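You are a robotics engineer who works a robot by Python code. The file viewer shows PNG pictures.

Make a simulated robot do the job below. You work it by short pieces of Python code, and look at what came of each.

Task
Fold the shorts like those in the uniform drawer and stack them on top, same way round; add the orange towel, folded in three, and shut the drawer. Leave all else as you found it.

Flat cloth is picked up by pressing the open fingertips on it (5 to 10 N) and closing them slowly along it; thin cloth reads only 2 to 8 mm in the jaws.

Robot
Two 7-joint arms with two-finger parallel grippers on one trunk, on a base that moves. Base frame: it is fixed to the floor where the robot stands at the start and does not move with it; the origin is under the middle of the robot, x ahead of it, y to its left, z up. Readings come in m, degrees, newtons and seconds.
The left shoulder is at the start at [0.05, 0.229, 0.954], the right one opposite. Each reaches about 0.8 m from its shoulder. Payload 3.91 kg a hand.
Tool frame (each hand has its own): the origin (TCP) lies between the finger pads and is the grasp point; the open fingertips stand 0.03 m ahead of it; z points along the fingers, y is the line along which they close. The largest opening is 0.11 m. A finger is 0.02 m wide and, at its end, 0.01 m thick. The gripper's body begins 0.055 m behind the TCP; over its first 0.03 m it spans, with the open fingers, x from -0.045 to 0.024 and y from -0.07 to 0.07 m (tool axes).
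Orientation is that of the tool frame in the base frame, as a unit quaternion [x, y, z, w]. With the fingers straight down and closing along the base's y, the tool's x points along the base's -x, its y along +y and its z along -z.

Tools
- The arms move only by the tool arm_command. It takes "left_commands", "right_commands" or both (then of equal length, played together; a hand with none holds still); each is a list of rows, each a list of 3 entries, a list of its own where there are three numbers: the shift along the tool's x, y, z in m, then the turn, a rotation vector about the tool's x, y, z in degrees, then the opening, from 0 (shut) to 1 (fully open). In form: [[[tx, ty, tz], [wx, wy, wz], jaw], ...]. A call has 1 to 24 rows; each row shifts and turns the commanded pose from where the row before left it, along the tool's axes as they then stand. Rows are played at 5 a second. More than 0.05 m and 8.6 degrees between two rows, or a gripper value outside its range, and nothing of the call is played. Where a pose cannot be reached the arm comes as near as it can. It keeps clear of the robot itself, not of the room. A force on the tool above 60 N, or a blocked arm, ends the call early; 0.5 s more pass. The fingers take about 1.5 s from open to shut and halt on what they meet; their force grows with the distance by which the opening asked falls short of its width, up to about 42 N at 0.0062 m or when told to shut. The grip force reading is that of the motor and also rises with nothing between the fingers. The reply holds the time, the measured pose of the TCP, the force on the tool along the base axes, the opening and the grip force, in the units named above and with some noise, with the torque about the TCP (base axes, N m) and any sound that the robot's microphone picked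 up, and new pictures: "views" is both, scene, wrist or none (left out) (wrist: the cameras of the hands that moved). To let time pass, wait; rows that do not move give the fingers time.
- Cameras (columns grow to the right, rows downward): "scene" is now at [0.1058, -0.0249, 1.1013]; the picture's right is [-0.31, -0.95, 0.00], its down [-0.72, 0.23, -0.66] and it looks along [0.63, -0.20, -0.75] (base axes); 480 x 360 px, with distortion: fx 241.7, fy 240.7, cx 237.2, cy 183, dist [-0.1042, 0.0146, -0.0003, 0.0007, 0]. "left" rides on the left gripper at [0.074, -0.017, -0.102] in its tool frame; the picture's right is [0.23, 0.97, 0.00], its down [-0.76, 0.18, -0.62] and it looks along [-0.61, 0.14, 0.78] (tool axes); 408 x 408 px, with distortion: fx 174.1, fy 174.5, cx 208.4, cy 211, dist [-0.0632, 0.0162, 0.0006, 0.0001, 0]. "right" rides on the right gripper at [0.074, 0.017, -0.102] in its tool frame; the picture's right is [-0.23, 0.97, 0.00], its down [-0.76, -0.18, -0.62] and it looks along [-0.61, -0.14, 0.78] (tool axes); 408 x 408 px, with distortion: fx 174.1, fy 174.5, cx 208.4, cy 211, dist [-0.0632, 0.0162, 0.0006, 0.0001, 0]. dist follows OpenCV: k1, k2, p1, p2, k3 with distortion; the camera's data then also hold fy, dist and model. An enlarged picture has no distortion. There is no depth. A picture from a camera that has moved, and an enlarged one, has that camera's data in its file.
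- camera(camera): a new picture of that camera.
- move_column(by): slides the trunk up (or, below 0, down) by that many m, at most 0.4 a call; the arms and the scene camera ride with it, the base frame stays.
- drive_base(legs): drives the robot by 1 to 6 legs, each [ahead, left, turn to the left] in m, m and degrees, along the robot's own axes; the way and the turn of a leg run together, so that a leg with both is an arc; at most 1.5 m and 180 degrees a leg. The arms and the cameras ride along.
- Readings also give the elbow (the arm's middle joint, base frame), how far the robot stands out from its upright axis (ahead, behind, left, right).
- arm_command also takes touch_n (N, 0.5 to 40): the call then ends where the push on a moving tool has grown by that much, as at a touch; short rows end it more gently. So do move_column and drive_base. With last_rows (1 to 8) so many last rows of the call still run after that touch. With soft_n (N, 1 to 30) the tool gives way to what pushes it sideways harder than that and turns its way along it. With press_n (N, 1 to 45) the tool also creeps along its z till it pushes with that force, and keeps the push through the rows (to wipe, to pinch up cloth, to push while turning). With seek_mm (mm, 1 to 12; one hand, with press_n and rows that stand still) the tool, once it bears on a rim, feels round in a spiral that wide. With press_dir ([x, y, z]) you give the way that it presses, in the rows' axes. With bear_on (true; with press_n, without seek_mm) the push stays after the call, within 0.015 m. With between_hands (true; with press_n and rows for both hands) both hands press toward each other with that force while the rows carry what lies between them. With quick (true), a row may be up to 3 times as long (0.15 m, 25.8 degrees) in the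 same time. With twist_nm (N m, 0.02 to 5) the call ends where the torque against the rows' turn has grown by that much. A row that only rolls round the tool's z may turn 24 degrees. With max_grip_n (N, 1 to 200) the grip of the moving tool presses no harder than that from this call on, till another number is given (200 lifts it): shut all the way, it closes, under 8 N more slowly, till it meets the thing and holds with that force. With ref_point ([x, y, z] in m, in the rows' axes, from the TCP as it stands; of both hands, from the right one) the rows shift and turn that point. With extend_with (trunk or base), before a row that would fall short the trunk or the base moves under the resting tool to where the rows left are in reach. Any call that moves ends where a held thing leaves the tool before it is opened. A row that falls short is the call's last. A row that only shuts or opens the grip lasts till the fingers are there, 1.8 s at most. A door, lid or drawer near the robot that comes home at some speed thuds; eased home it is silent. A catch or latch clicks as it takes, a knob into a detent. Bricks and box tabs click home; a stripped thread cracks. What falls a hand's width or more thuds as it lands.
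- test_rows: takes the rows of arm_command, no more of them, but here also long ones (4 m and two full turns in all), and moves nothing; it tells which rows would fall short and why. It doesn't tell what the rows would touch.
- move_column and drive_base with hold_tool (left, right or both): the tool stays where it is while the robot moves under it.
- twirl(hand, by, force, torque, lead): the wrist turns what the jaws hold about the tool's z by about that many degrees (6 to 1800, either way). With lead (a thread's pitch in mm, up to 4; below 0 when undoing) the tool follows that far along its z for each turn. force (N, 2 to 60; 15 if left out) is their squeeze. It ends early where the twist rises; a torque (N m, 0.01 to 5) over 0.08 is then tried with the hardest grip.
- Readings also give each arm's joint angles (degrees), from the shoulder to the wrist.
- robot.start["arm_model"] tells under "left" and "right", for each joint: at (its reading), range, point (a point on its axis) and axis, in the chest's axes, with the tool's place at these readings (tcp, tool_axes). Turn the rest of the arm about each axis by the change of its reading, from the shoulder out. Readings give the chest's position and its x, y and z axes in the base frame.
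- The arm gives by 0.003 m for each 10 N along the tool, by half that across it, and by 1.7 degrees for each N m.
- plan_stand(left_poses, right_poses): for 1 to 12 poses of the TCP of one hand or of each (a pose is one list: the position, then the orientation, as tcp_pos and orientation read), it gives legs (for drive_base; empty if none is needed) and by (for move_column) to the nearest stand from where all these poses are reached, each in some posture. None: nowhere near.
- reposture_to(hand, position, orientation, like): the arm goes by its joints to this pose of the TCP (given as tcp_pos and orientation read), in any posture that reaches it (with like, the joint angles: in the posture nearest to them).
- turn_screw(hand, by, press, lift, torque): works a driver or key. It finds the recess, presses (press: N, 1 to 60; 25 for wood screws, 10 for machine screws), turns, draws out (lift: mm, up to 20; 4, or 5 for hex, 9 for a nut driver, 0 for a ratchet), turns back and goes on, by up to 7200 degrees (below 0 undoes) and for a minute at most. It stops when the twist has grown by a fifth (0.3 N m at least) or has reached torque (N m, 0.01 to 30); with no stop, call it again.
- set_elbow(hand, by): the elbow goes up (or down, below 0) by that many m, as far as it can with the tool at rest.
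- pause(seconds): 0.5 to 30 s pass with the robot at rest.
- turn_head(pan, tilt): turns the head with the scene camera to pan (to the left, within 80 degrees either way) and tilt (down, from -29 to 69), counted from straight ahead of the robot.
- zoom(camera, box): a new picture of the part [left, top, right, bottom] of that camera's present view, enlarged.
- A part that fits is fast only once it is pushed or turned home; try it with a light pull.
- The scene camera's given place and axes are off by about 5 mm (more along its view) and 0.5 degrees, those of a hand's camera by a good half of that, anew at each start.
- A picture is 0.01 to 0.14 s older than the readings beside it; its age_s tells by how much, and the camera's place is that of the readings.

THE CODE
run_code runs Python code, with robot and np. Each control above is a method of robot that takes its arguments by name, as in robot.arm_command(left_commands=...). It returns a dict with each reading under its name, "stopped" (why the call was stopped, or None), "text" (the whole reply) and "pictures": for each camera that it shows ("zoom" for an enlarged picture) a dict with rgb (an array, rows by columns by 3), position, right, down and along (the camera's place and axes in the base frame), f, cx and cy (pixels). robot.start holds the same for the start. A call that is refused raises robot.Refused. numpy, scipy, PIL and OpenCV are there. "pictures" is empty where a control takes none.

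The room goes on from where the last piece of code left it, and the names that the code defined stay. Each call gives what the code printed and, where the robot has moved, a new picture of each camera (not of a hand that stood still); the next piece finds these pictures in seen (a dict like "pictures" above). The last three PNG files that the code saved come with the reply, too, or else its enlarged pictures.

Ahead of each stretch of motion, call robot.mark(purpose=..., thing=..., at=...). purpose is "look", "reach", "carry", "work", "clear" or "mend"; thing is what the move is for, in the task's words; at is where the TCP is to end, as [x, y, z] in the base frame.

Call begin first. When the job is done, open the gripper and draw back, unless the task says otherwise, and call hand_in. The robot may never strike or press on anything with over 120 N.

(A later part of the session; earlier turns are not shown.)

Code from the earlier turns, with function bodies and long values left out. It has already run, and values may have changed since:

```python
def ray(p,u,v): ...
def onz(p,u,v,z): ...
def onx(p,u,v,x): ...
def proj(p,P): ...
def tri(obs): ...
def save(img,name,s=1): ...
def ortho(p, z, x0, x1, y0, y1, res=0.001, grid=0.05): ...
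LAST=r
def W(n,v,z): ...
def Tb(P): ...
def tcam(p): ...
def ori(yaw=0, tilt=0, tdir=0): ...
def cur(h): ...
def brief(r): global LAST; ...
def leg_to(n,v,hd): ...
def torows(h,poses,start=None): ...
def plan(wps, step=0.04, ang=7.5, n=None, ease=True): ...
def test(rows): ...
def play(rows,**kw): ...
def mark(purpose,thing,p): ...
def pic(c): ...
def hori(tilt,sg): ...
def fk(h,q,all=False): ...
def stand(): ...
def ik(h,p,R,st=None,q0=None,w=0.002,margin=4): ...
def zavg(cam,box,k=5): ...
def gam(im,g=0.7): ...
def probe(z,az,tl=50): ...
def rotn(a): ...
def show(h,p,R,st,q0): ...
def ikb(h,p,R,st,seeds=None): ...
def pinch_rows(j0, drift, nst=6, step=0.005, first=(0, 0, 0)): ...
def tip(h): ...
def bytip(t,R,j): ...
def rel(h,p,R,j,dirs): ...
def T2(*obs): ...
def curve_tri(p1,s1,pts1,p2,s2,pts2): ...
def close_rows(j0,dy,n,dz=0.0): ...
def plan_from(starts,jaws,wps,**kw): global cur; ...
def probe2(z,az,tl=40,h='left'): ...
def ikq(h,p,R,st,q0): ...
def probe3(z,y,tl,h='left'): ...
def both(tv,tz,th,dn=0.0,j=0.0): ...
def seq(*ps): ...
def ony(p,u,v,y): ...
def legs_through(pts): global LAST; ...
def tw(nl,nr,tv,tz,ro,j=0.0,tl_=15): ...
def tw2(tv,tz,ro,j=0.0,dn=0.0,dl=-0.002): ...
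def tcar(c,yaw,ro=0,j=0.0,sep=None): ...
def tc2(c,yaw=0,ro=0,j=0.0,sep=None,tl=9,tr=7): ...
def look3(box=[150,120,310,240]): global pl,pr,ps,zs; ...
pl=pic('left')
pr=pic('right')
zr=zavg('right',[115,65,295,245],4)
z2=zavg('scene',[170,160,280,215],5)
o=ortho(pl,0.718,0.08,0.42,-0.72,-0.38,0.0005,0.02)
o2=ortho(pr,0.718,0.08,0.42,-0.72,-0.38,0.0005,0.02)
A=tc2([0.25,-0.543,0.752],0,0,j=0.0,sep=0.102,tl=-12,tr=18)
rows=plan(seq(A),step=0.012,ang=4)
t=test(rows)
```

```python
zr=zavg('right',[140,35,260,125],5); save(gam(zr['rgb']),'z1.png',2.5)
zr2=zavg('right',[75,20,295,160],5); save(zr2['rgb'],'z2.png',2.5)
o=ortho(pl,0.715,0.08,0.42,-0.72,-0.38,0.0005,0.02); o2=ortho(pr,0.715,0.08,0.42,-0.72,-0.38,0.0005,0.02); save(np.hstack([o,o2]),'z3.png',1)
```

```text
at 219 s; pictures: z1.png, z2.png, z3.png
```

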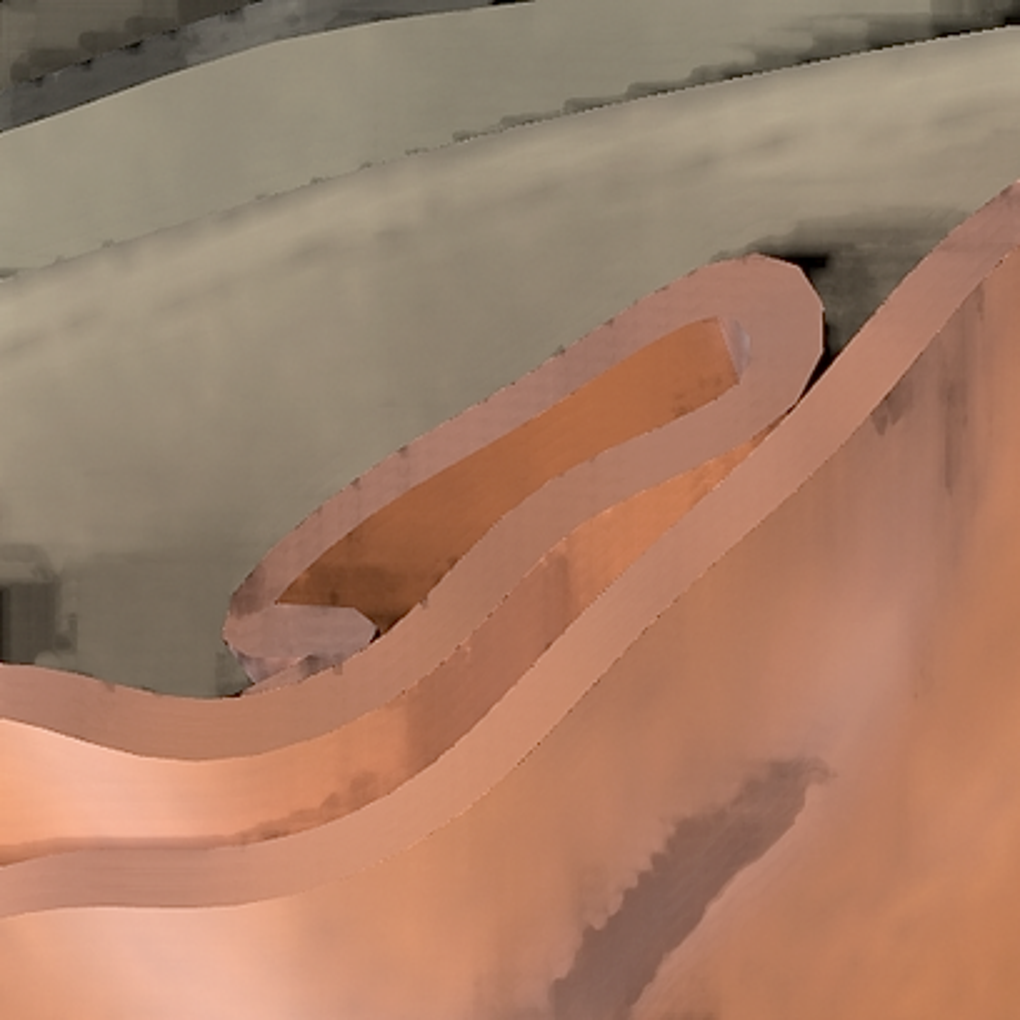

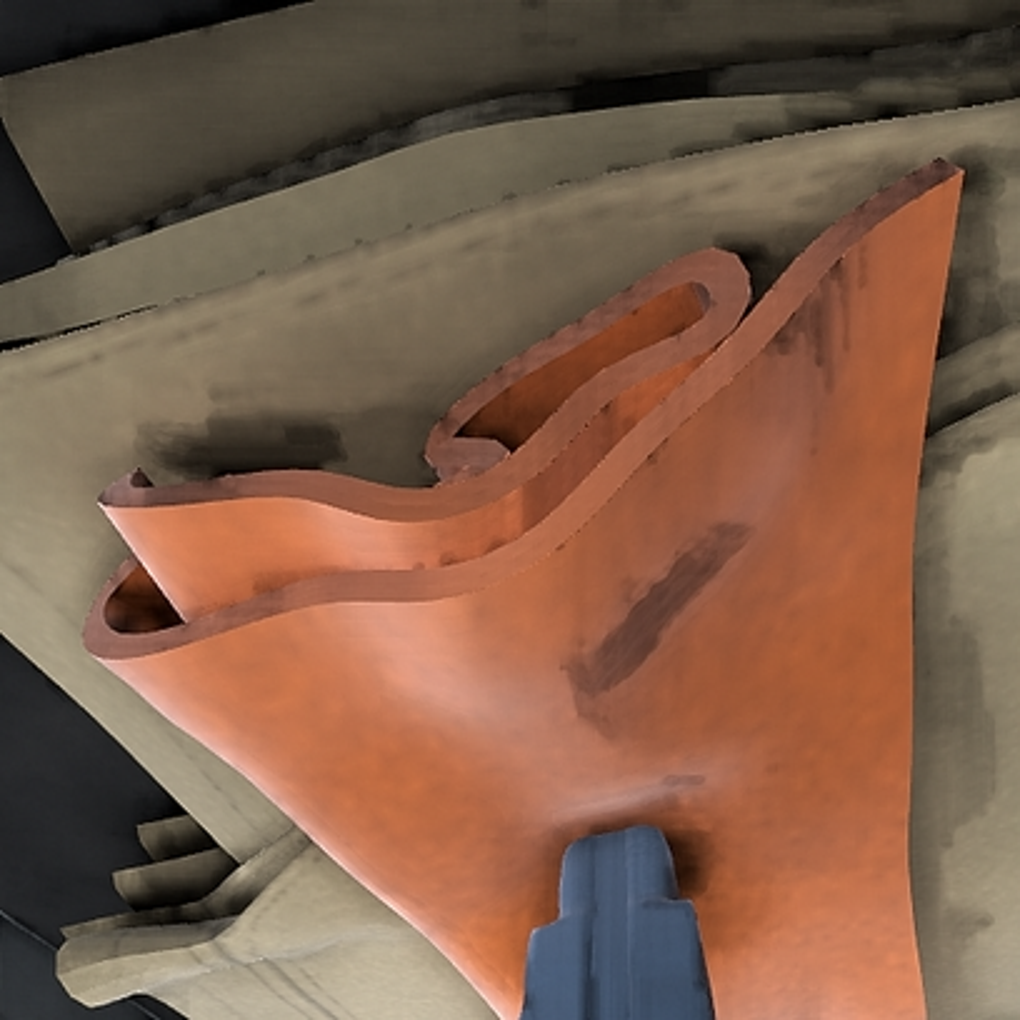

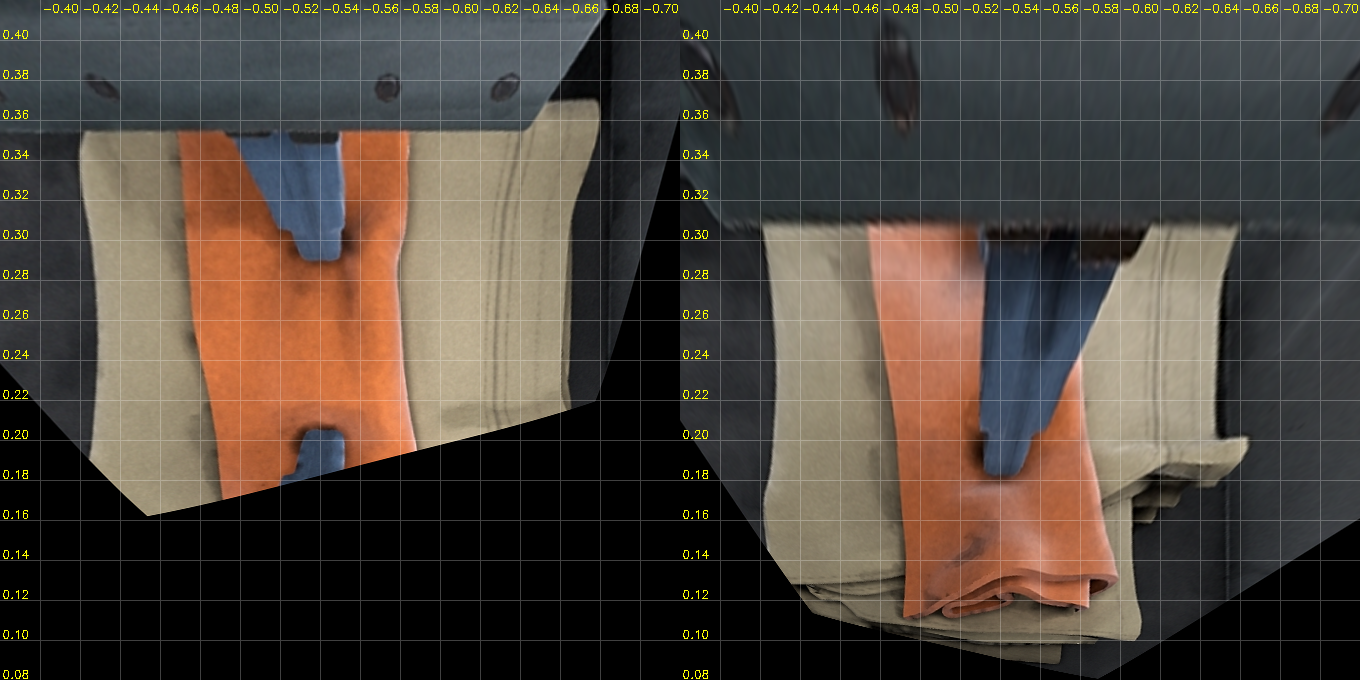

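```python
def tf(vl,vr,z,ro,j,nl=0.33,nr=0.19,tl=-6,tr=14):
    return {'left':bytip([nl,vl,z],rotn(ro)*ori(0,tl,0),j),'right':bytip([nr,vr,z],rotn(ro)*ori(0,tr,0),j)}
j0=0.04/0.11
for ro in (5,0):
    rows=plan(seq(tf(-0.555,-0.555,0.75,0,j0*0.6,0.315,0.195),tf(-0.569,-0.571,0.745,ro,j0),tf(-0.569,-0.571,0.695,ro,j0),tf(-0.586,-0.588,0.695,ro,0),tf(-0.58,-0.58,0.76,-10,0),tf(-0.63,-0.63,0.70,-10,0)),step=0.03)
    test(rows)
print(LAST['text'])
```

```text
11 rows: left hand would fall short: row 3, 4, 5 (row 3: the arm is stretched; short by 0.02 m and 4.0 degrees; no clear posture reaches the last pose from here; it does with the base 0.1 m ahead and 0.0 to the left; with extend_with the robot looks for a place from which the rows are in reach)
right hand would fall short: row 2, 3, 4, 5 (row 2: joint 4 at its end (1 is at the shoulder); short by 0.018 m and 2.0 degrees; no clear posture reaches the last pose from here; it does with the base 0.1 m ahead and 0.0 to the left and the trunk moved by -0.15; with extend_with the robot looks for a place from which the rows are in reach)
11 rows: left hand would fall short: row 3, 4, 5, 11 (row 3: the arm is stretched; short by 0.009 m and 0.0 degrees; no clear posture reaches the last pose from here; it does with the base 0.1 m ahead and 0.0 to the left; with extend_with the robot looks for a place from which the rows are in reach)
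right hand would fall short: row 2, 3, 4, 5, 11 (row 2: the arm is stretched; short by 0.017 m and 2.0 degrees; no clear posture reaches the last pose from here; it does with the base 0.1 m ahead and 0.0 to the left and the trunk moved by -0.15; with extend_with the robot looks for a place from which the rows are in reach)
t: 218.6
left_tcp_pos: [0.427, -0.4546, 0.7367]
left_orientation: [-0.119, 0.987, -0.013, -0.106]
left_force: [-0.1, -0.6, 2.4]
left_moment: [-0.03, -0.03, 0.02]
left_gripper_width: 0.0
left_gripper_force: 32.4
left_joint angles: [82.1, 7.2, -101.0, 31.4, -72.1, 72.5, -69.2]
left_elbow: [0.4981, -0.154, 0.9871]
right_tcp_pos: [0.3126, -0.4812, 0.736]
right_orientation: [-0.116, 0.981, 0.018, 0.156]
right_force: [0.9, 0.4, 2.9]
right_moment: [0.04, 0.06, 0.01]
right_gripper_width: 0.0
right_gripper_force: 32.5
right_joint angles: [76.7, -11.1, -65.8, 8.9, 79.2, -75.2, -73.6]
right_elbow: [0.1069, -0.2389, 0.9721]
left joints allow a turn about the tool's z of: [100.0, -240.0]
right joints allow a turn about the tool's z of: [240.0, -100.0]
trunk travel left (down, up): [-0.253, 0.25]
robot x, y, heading: [0.1741, 0.126, -76.1]
stands out: [0.69, 0.3, 0.32, 0.3]
chest position: [0.17, 0.1318, 1.0336]
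chest axes: [[0.2431, -0.97, 0.0005], [0.97, 0.2431, 0.0001], [-0.0002, 0.0004, 1.0]]
head pan, tilt: [0.0, 42.0]
stops so far: 1
stopped in row 10 (right hand): the force on the tool changed by as much as was asked; the commanded pose now lies on the row's line, as far along as the tool got
at 219 s; pictures: scene
```

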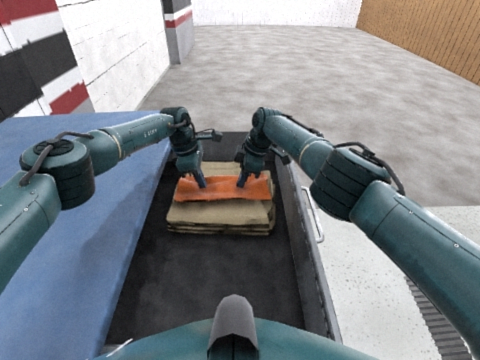

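```python
mark('mend','orange towel',[0.26,-0.49,0.74])
j0=0.046/0.11
rows=plan(seq(tf(-0.537,-0.537,0.742,-2,j0*0.3,0.305,0.198,tl=-11,tr=17),tf(-0.485,-0.499,0.742,-10,j0,0.33,0.19)),step=0.02)
t=test(rows)
if 'every row' in t['text']:
    r=play(rows,views='none'); print(tip('left'),tip('right'))
    pl=pic('left'); pr=pic('right')
    zr=zavg('right',[75,30,295,250],4); save(zr['rgb'],'z1.png',2.5)
    z2=zavg('scene',[170,160,280,215],5); save(z2['rgb'],'z2.png',2.5)
    o=ortho(pl,0.716,0.08,0.42,-0.72,-0.38,0.0005,0.02); o2=ortho(pr,0.716,0.08,0.42,-0.72,-0.38,0.0005,0.02); save(np.hstack([o,o2]),'z3.png',1)
```

```text
6 rows: every row is in reach
t 220.3 stop=None base=[0.1741, 0.126, -76.1] (n,v)=[0.199  0.0812] chest z 1.033
 l p=[ 0.3327 -0.4798  0.7709] z=[-0.1  -0.18 -0.98] y=[ 0.    0.98 -0.18] F=[-0.   0.4  0. ] w=0.0454 g=0.1 q=[93, 28, -109, 79, -88, 62, -40] el=[ 0.56 -0.24  1.04]
 r p=[ 0.1824 -0.4938  0.7693] z=[ 0.25 -0.17 -0.95] y=[ 0.01  0.98 -0.17] F=[ 0.4 -0.4  0. ] w=0.0454 g=0.1 q=[69, 13, -70, 67, 67, -78, -42] el=[-0.08 -0.25  0.93]
left joints allow a turn about the tool's z of: [130.0, -210.0]
right joints allow a turn about the tool's z of: [240.0, -130.0]
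stops so far: 1
[ 0.3297 -0.485   0.7415] [ 0.1898 -0.4989  0.7407]
at 220 s; pictures: scene, right, left, z1.png, z2.png, z3.png
```

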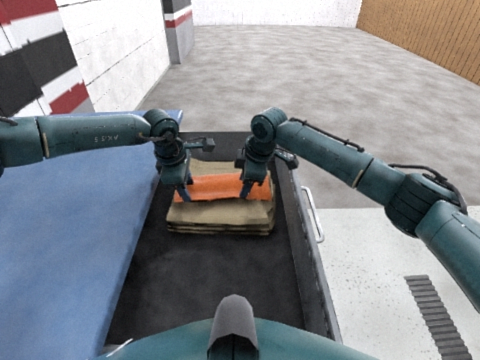

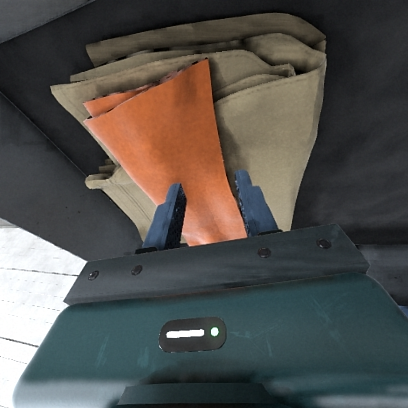

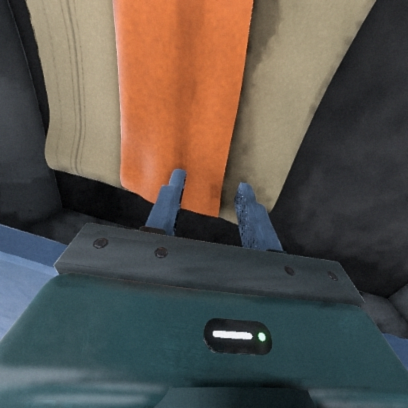

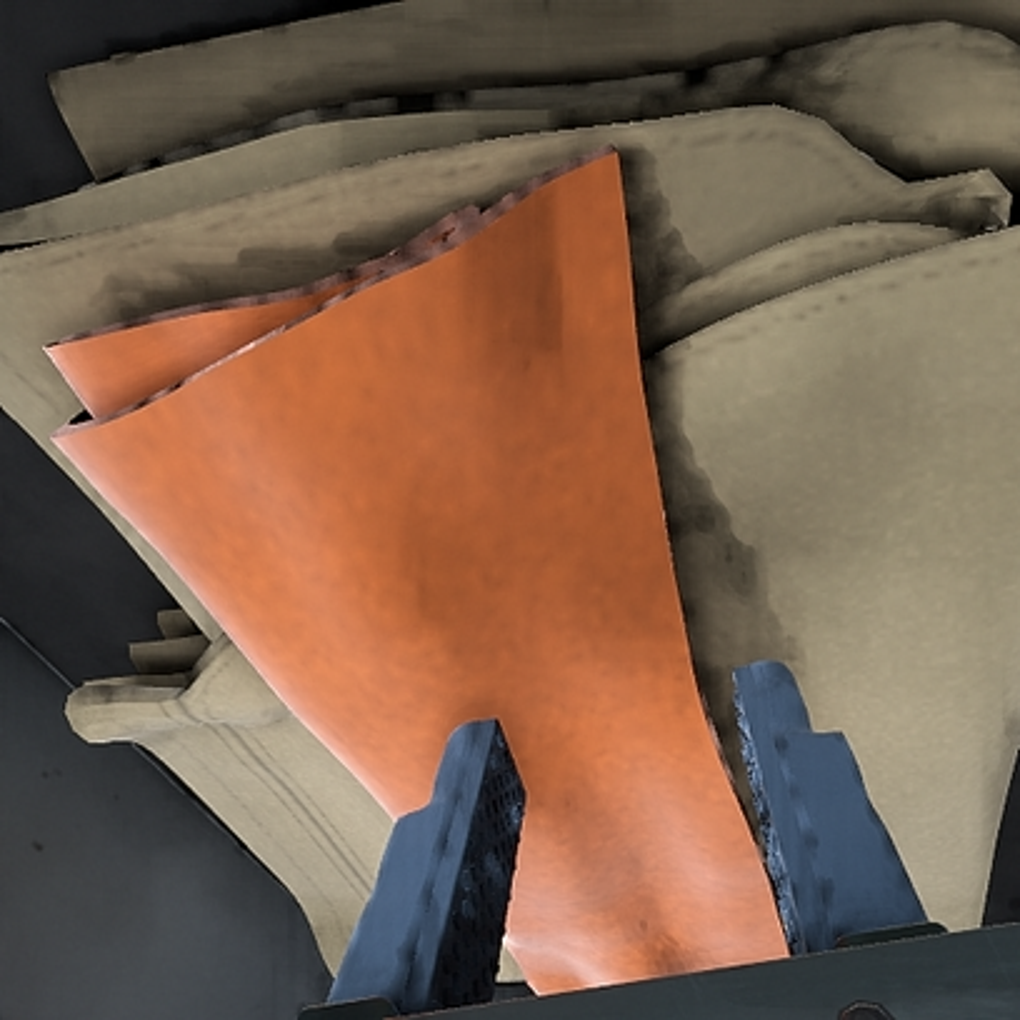

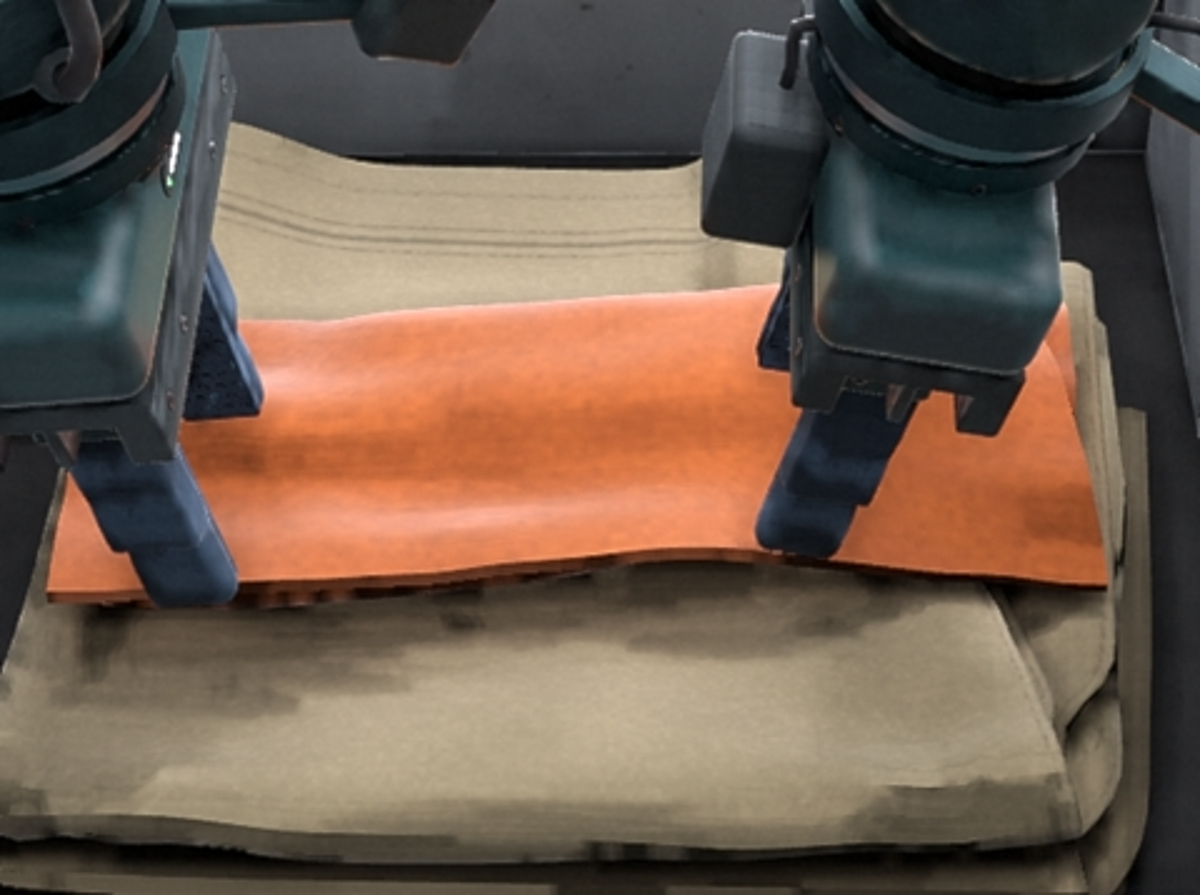

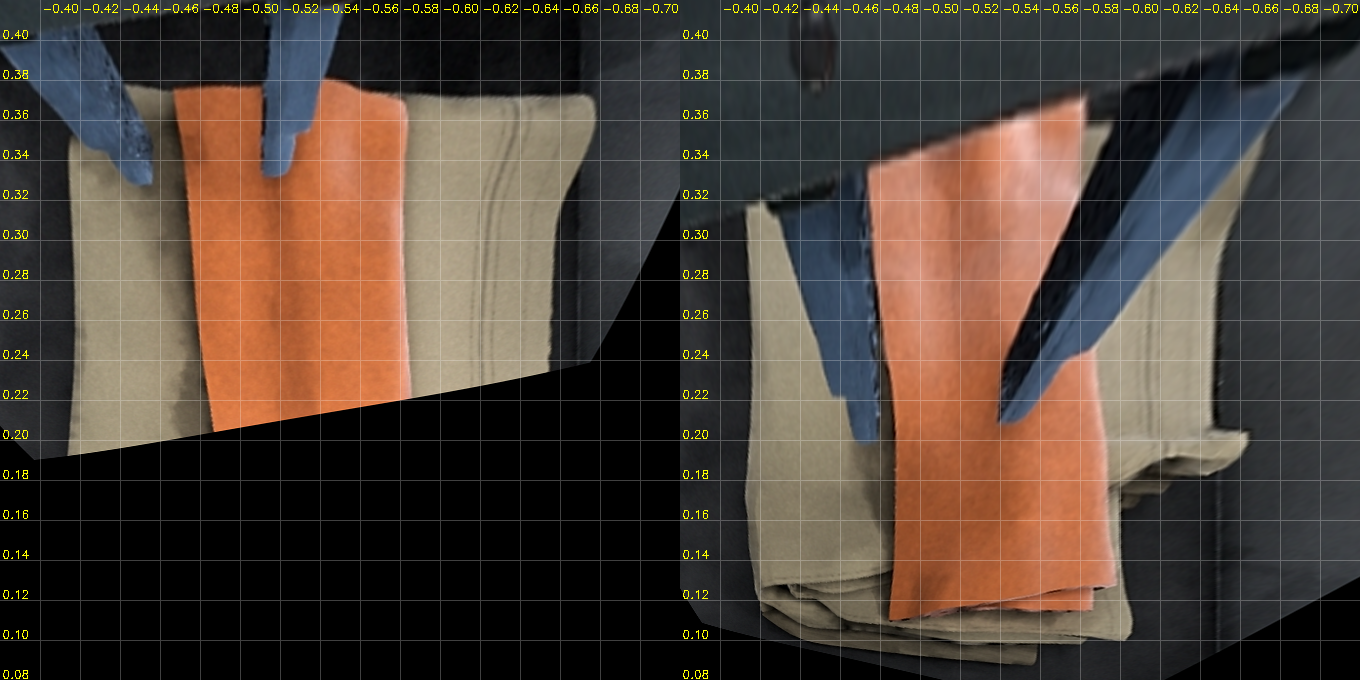

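```python
import os,glob
print(sorted(glob.glob('*.png')))
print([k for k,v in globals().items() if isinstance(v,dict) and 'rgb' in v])
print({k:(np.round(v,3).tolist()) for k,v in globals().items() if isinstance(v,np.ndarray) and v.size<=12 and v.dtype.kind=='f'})
p0=tcam(robot.start['pictures']['scene'])
save(p0['rgb'],'z1.png',2)
save(ortho(p0,0.824,0.35,1.15,-0.9,0.8,0.0015,0.05),'z2.png',1)
```

```text
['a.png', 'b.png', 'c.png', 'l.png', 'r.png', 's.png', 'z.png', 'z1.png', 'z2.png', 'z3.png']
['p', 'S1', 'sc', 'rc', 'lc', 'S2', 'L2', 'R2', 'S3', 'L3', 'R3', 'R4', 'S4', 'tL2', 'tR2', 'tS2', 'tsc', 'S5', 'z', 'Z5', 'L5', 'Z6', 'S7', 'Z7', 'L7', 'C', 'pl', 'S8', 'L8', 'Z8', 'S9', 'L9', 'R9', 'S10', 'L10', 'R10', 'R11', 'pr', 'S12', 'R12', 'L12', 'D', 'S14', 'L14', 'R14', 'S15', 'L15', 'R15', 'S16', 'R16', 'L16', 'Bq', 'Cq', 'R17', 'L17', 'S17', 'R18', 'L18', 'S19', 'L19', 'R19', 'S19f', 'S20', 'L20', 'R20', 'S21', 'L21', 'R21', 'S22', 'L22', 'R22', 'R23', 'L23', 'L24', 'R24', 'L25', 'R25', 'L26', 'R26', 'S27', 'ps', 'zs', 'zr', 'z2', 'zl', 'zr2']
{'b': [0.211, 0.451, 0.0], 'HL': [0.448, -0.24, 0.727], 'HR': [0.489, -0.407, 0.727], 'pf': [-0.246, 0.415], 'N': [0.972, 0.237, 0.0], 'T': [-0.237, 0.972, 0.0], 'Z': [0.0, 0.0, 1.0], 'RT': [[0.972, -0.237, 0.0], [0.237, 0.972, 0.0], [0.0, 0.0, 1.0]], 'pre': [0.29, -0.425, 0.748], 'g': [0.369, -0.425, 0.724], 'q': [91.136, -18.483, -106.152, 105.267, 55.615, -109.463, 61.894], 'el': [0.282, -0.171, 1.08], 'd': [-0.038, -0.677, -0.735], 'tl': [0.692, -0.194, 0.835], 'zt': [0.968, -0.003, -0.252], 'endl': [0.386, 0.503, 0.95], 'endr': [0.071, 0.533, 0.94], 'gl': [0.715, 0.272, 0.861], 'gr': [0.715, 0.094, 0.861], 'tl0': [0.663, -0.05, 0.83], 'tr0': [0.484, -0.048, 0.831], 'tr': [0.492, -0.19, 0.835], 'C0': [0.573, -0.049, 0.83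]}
at 220 s; pictures: z1.png, z2.png
```

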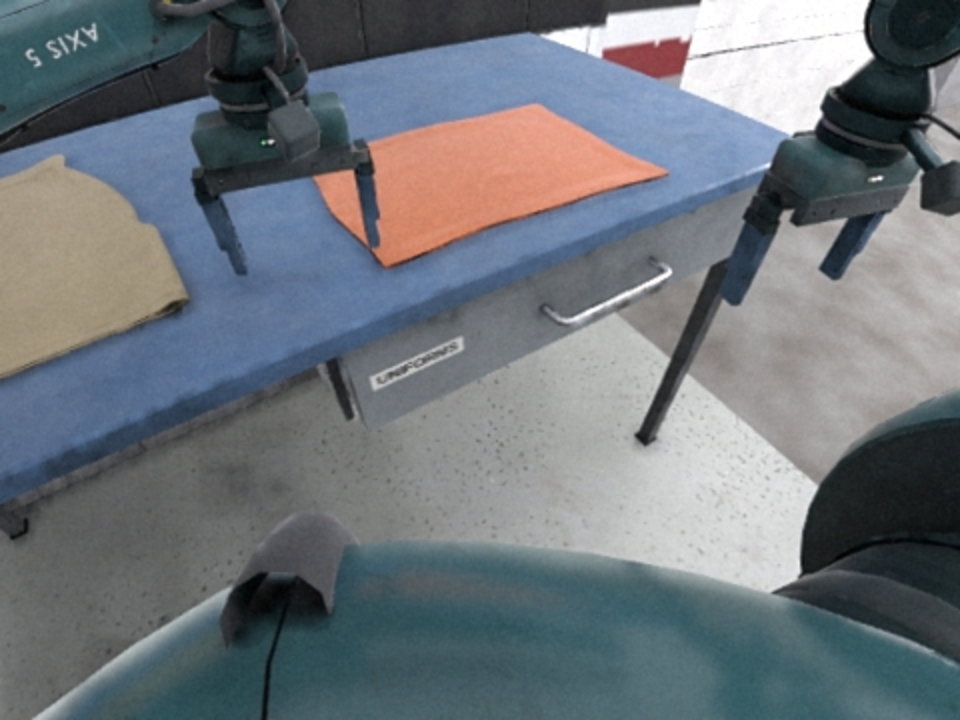

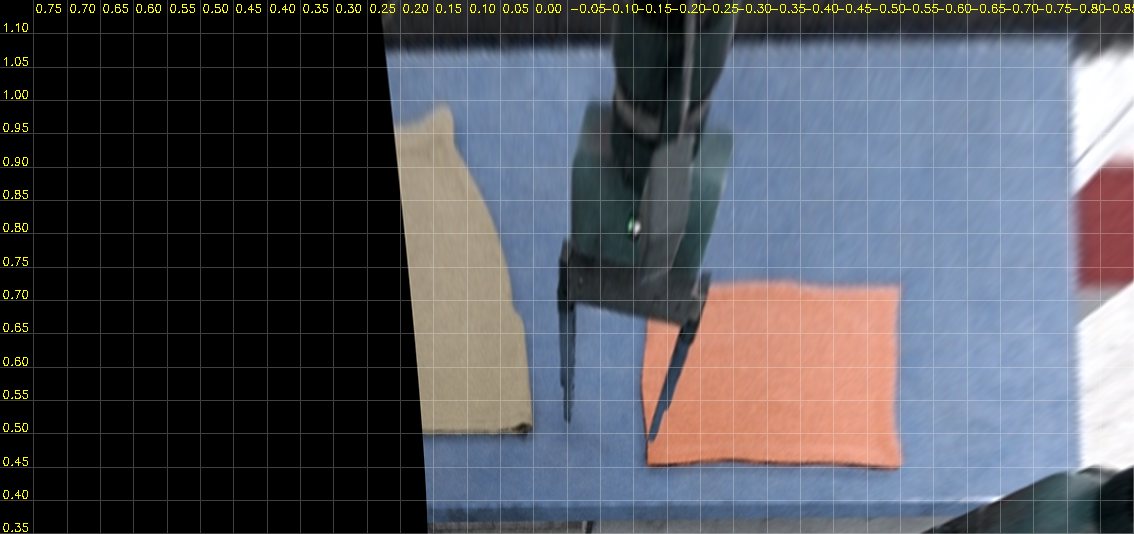

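```python
z3=zavg('scene',[175,185,235,215],8); save(gam(z3['rgb']),'z1.png',2.5)
z4=zavg('scene',[220,182,280,212],8); save(gam(z4['rgb']),'z2.png',2.5)
for h in ('left','right'):
    p,R=cur(h); w=LAST[h+'_gripper_width']
    P=np.array([p+R.apply([x,w/2+y,0.03]) for x in (-0.01,0.01) for y in (0,0.01)])
    print(h,P.round(4)); print((proj(z3 if h=='left' else z4,P)*2.5).round(0))
for zz in (0.70,0.71,0.72):
    print(zz,(proj(z3,np.array([[0.30,-0.475,zz],[0.26,-0.479,zz]]))*2.5).round(0).tolist(),(proj(z4,np.array([[0.2,-0.488,zz],[0.16,-0.488,zz]]))*2.5).round(0).tolist())
```

```text
left [[ 0.3397 -0.4629  0.7365]
 [ 0.3397 -0.453   0.7347]
 [ 0.3198 -0.4625  0.7385]
 [ 0.3198 -0.4526  0.7367]]
[[181. 452.]
 [170. 516.]
 [331. 444.]
 [321. 509.]]
right [[ 0.1996 -0.4762  0.7391]
 [ 0.1997 -0.4663  0.7374]
 [ 0.1802 -0.4769  0.7343]
 [ 0.1803 -0.4671  0.7325]]
[[349. 433.]
 [348. 496.]
 [495. 456.]
 [496. 519.]]
0.7 [[523.0, 574.0], [815.0, 554.0]] [[347.0, 571.0], [634.0, 573.0]]
0.71 [[516.0, 524.0], [811.0, 504.0]] [[347.0, 521.0], [637.0, 523.0]]
0.72 [[508.0, 473.0], [806.0, 454.0]] [[347.0, 470.0], [640.0, 472.0]]
at 220 s; pictures: z1.png, z2.png
```

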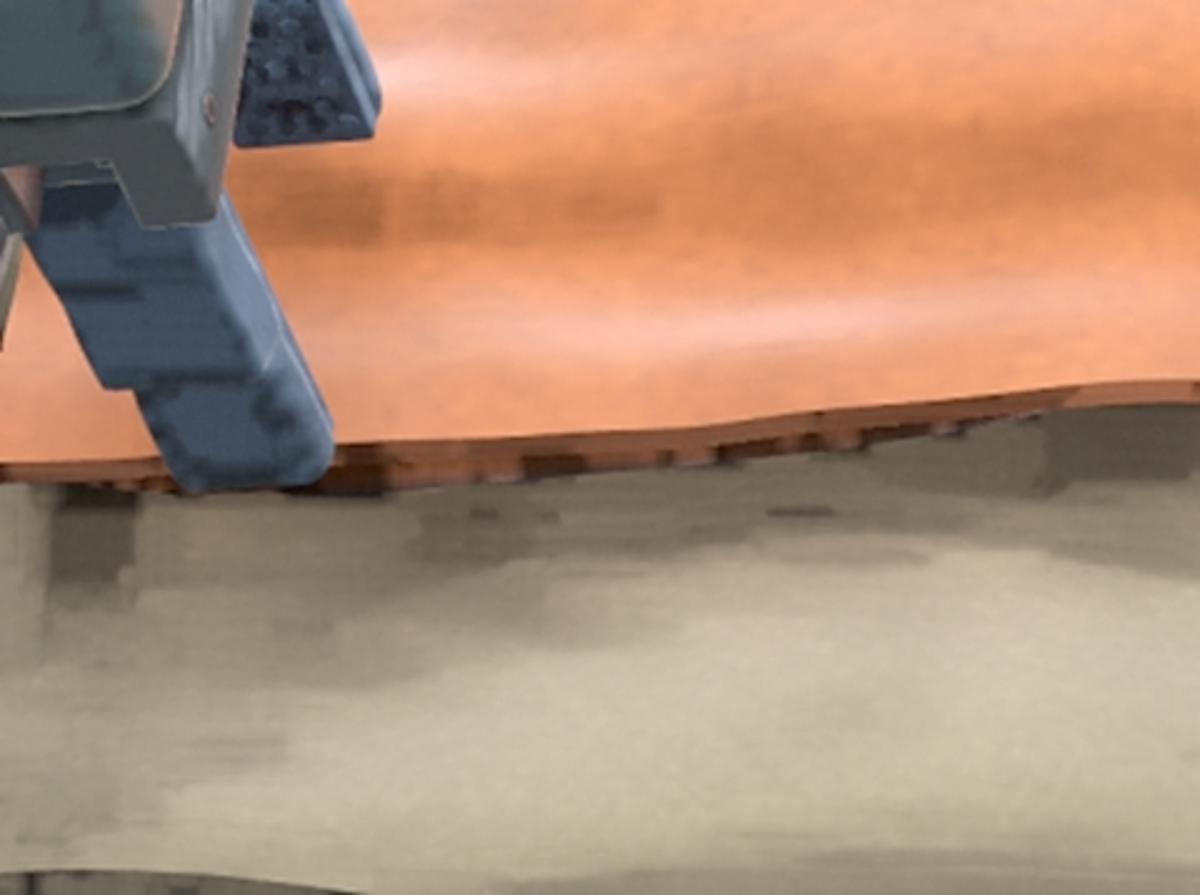

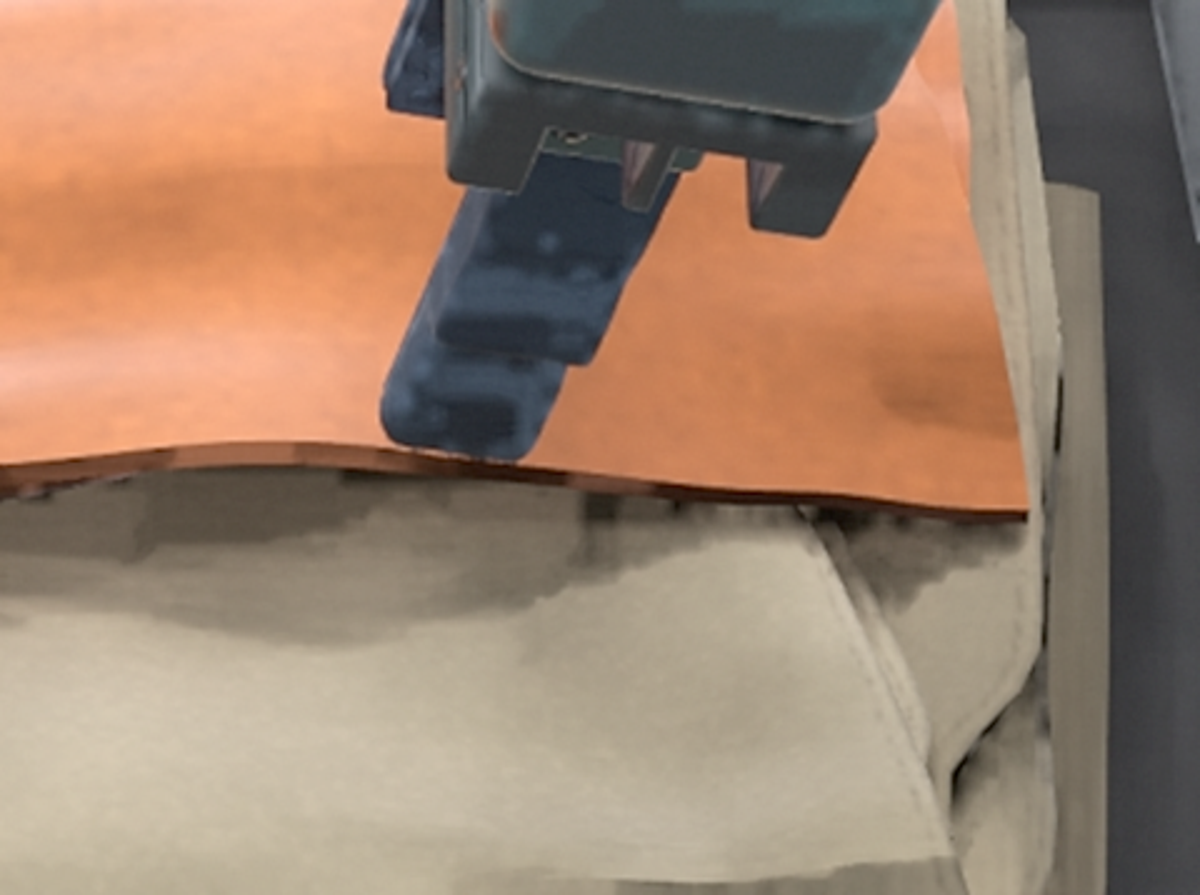

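```python
def tf2(vl,vr,zl,zr,ro,j,nl=0.33,nr=0.195,tl=-5,tr=12):
    return {'left':bytip([nl,vl,zl],rotn(ro)*ori(0,tl,0),j),'right':bytip([nr,vr,zr],rotn(ro)*ori(0,tr,0),j)}
rows=plan(seq(tf2(-0.486,-0.503,0.722,0.722,-5,j0),tf2(-0.486,-0.503,0.7085,0.7075,-5,j0)),step=0.007)
r=play(rows,views='none'); print(tip('left'),tip('right'),r['left_moment'],r['right_moment'])
pl=pic('left'); pr=pic('right')
zr=zavg('right',[75,30,295,250],4); save(zr['rgb'],'z1.png',2)
z2=zavg('scene',[170,160,280,215],5); save(z2['rgb'],'z2.png',2.5)
zl=zavg('left',[120,90,320,290],4); save(zl['rgb'],'z3.png',2)
```

```text
t 221.7 stop=None base=[0.1741, 0.126, -76.1] (n,v)=[0.199  0.0812] chest z 1.033
 l p=[ 0.3323 -0.4833  0.7385] z=[-0.09 -0.08 -0.99] y=[ 0.    1.   -0.08] F=[-0.5  0.2  0.6] w=0.0454 g=0.1 q=[89, 24, -109, 70, -84, 64, -46] el=[ 0.54 -0.25  1.02]
 r p=[ 0.1894 -0.5008  0.7371] z=[ 0.21 -0.09 -0.97] y=[-0.    1.   -0.09] F=[ 1.1 -0.1  1.3] w=0.0454 g=0.0 q=[69, 6, -71, 53, 69, -79, -47] el=[-0.05 -0.26  0.93]
left joints allow a turn about the tool's z of: [120.0, -220.0]
right joints allow a turn about the tool's z of: [230.0, -120.0]
stops so far: 1
[ 0.3297 -0.4858  0.7087] [ 0.1956 -0.5034  0.7079] [-0.03, -0.07, 0.03] [-0.05, 0.07, 0.01]
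at 222 s; pictures: scene, right, left, z1.png, z2.png, z3.png
```

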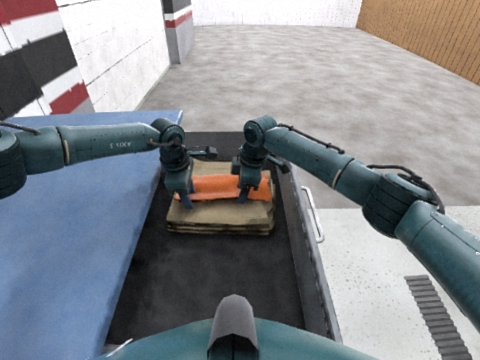

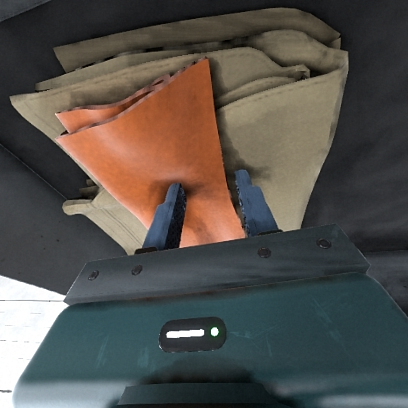

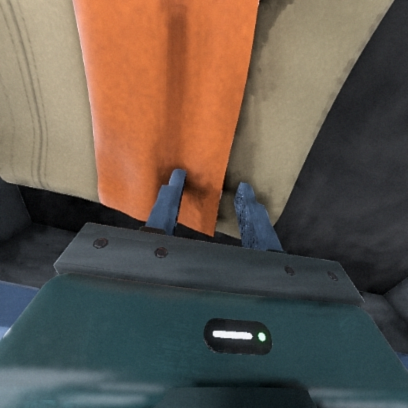

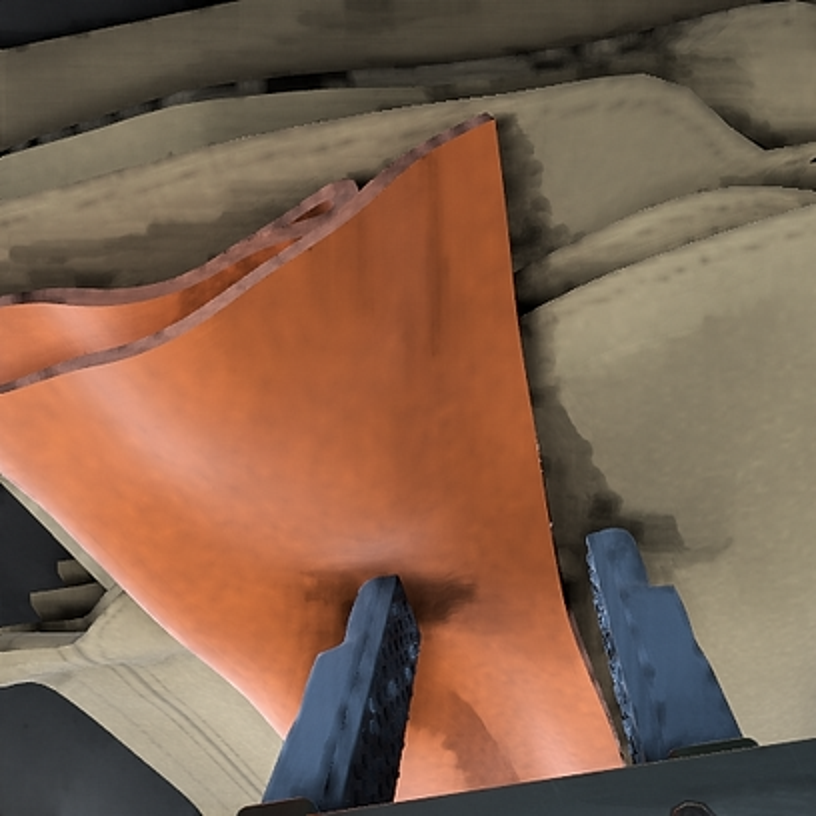

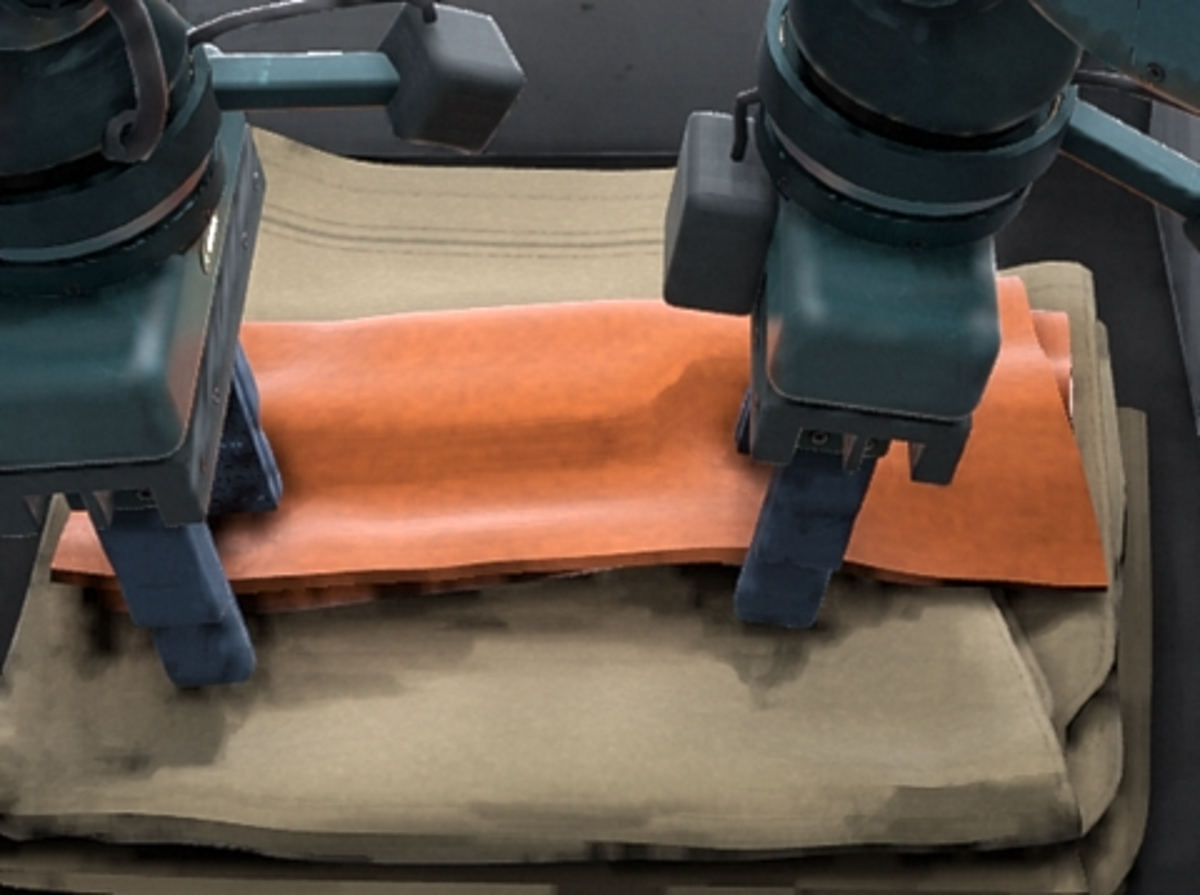

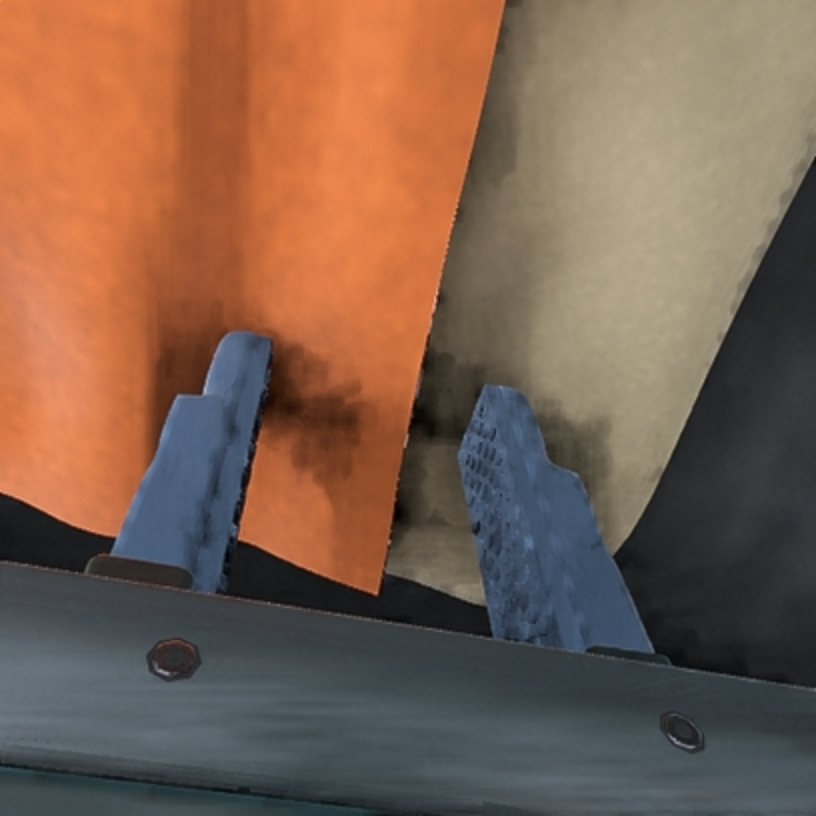

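```python
def scoop(w0,dz0,dz1):
    rows=[[[0,0,dz0],[0,0,0],w0/0.11]]
    w=w0; k=int(np.ceil((w0-0.012)/0.004))
    for i in range(k):
        w2=max(w-0.004,0.012); rows.append([[0,-(w-w2)/2,dz1/k],[0,0,0],w2/0.11]); w=w2
    rows.append([[0,-0.002,0],[0,0,0],0.0]); rows+=[[[0,0,0],[0,0,0],0.0]]*2
    return rows
r=play({'left':scoop(0.046,0.003,0.003),'right':scoop(0.046,0.002,0.003)},views='none'); print(tip('left'),tip('right'))
def look4():
    global pl,pr,zr,z2,zl
    pl=pic('left'); pr=pic('right')
    zr=zavg('right',[75,30,295,250],3); save(zr['rgb'],'z1.png',2)
    z2=zavg('scene',[160,150,290,230],4); save(z2['rgb'],'z2.png',2.5)
    zl=zavg('left',[80,20,340,280],3); save(zl['rgb'],'z3.png',2)
look4()
```

```text
t 224.9 stop=None base=[0.1741, 0.126, -76.1] (n,v)=[0.199  0.0812] chest z 1.033
 l p=[ 0.3315 -0.5029  0.7358] z=[-0.09 -0.08 -0.99] y=[ 0.    1.   -0.08] F=[-0.3 -0.1  3.2] w=0.0074 g=39.7 q=[87, 20, -108, 62, -82, 66, -50] el=[ 0.52 -0.26  1.01]
 r p=[ 0.1897 -0.5198  0.7354] z=[ 0.21 -0.09 -0.97] y=[-0.01  1.   -0.09] F=[-0.1  0.5  3.8] w=0.0051 g=42.1 q=[71, 2, -70, 44, 69, -77, -53] el=[-0.02 -0.26  0.94]
left joints allow a turn about the tool's z of: [120.0, -220.0]
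right joints allow a turn about the tool's z of: [230.0, -120.0]
stops so far: 1
[ 0.3289 -0.5054  0.706 ] [ 0.1959 -0.5224  0.7062]
at 225 s; pictures: scene, right, left, z1.png, z2.png, z3.png
```

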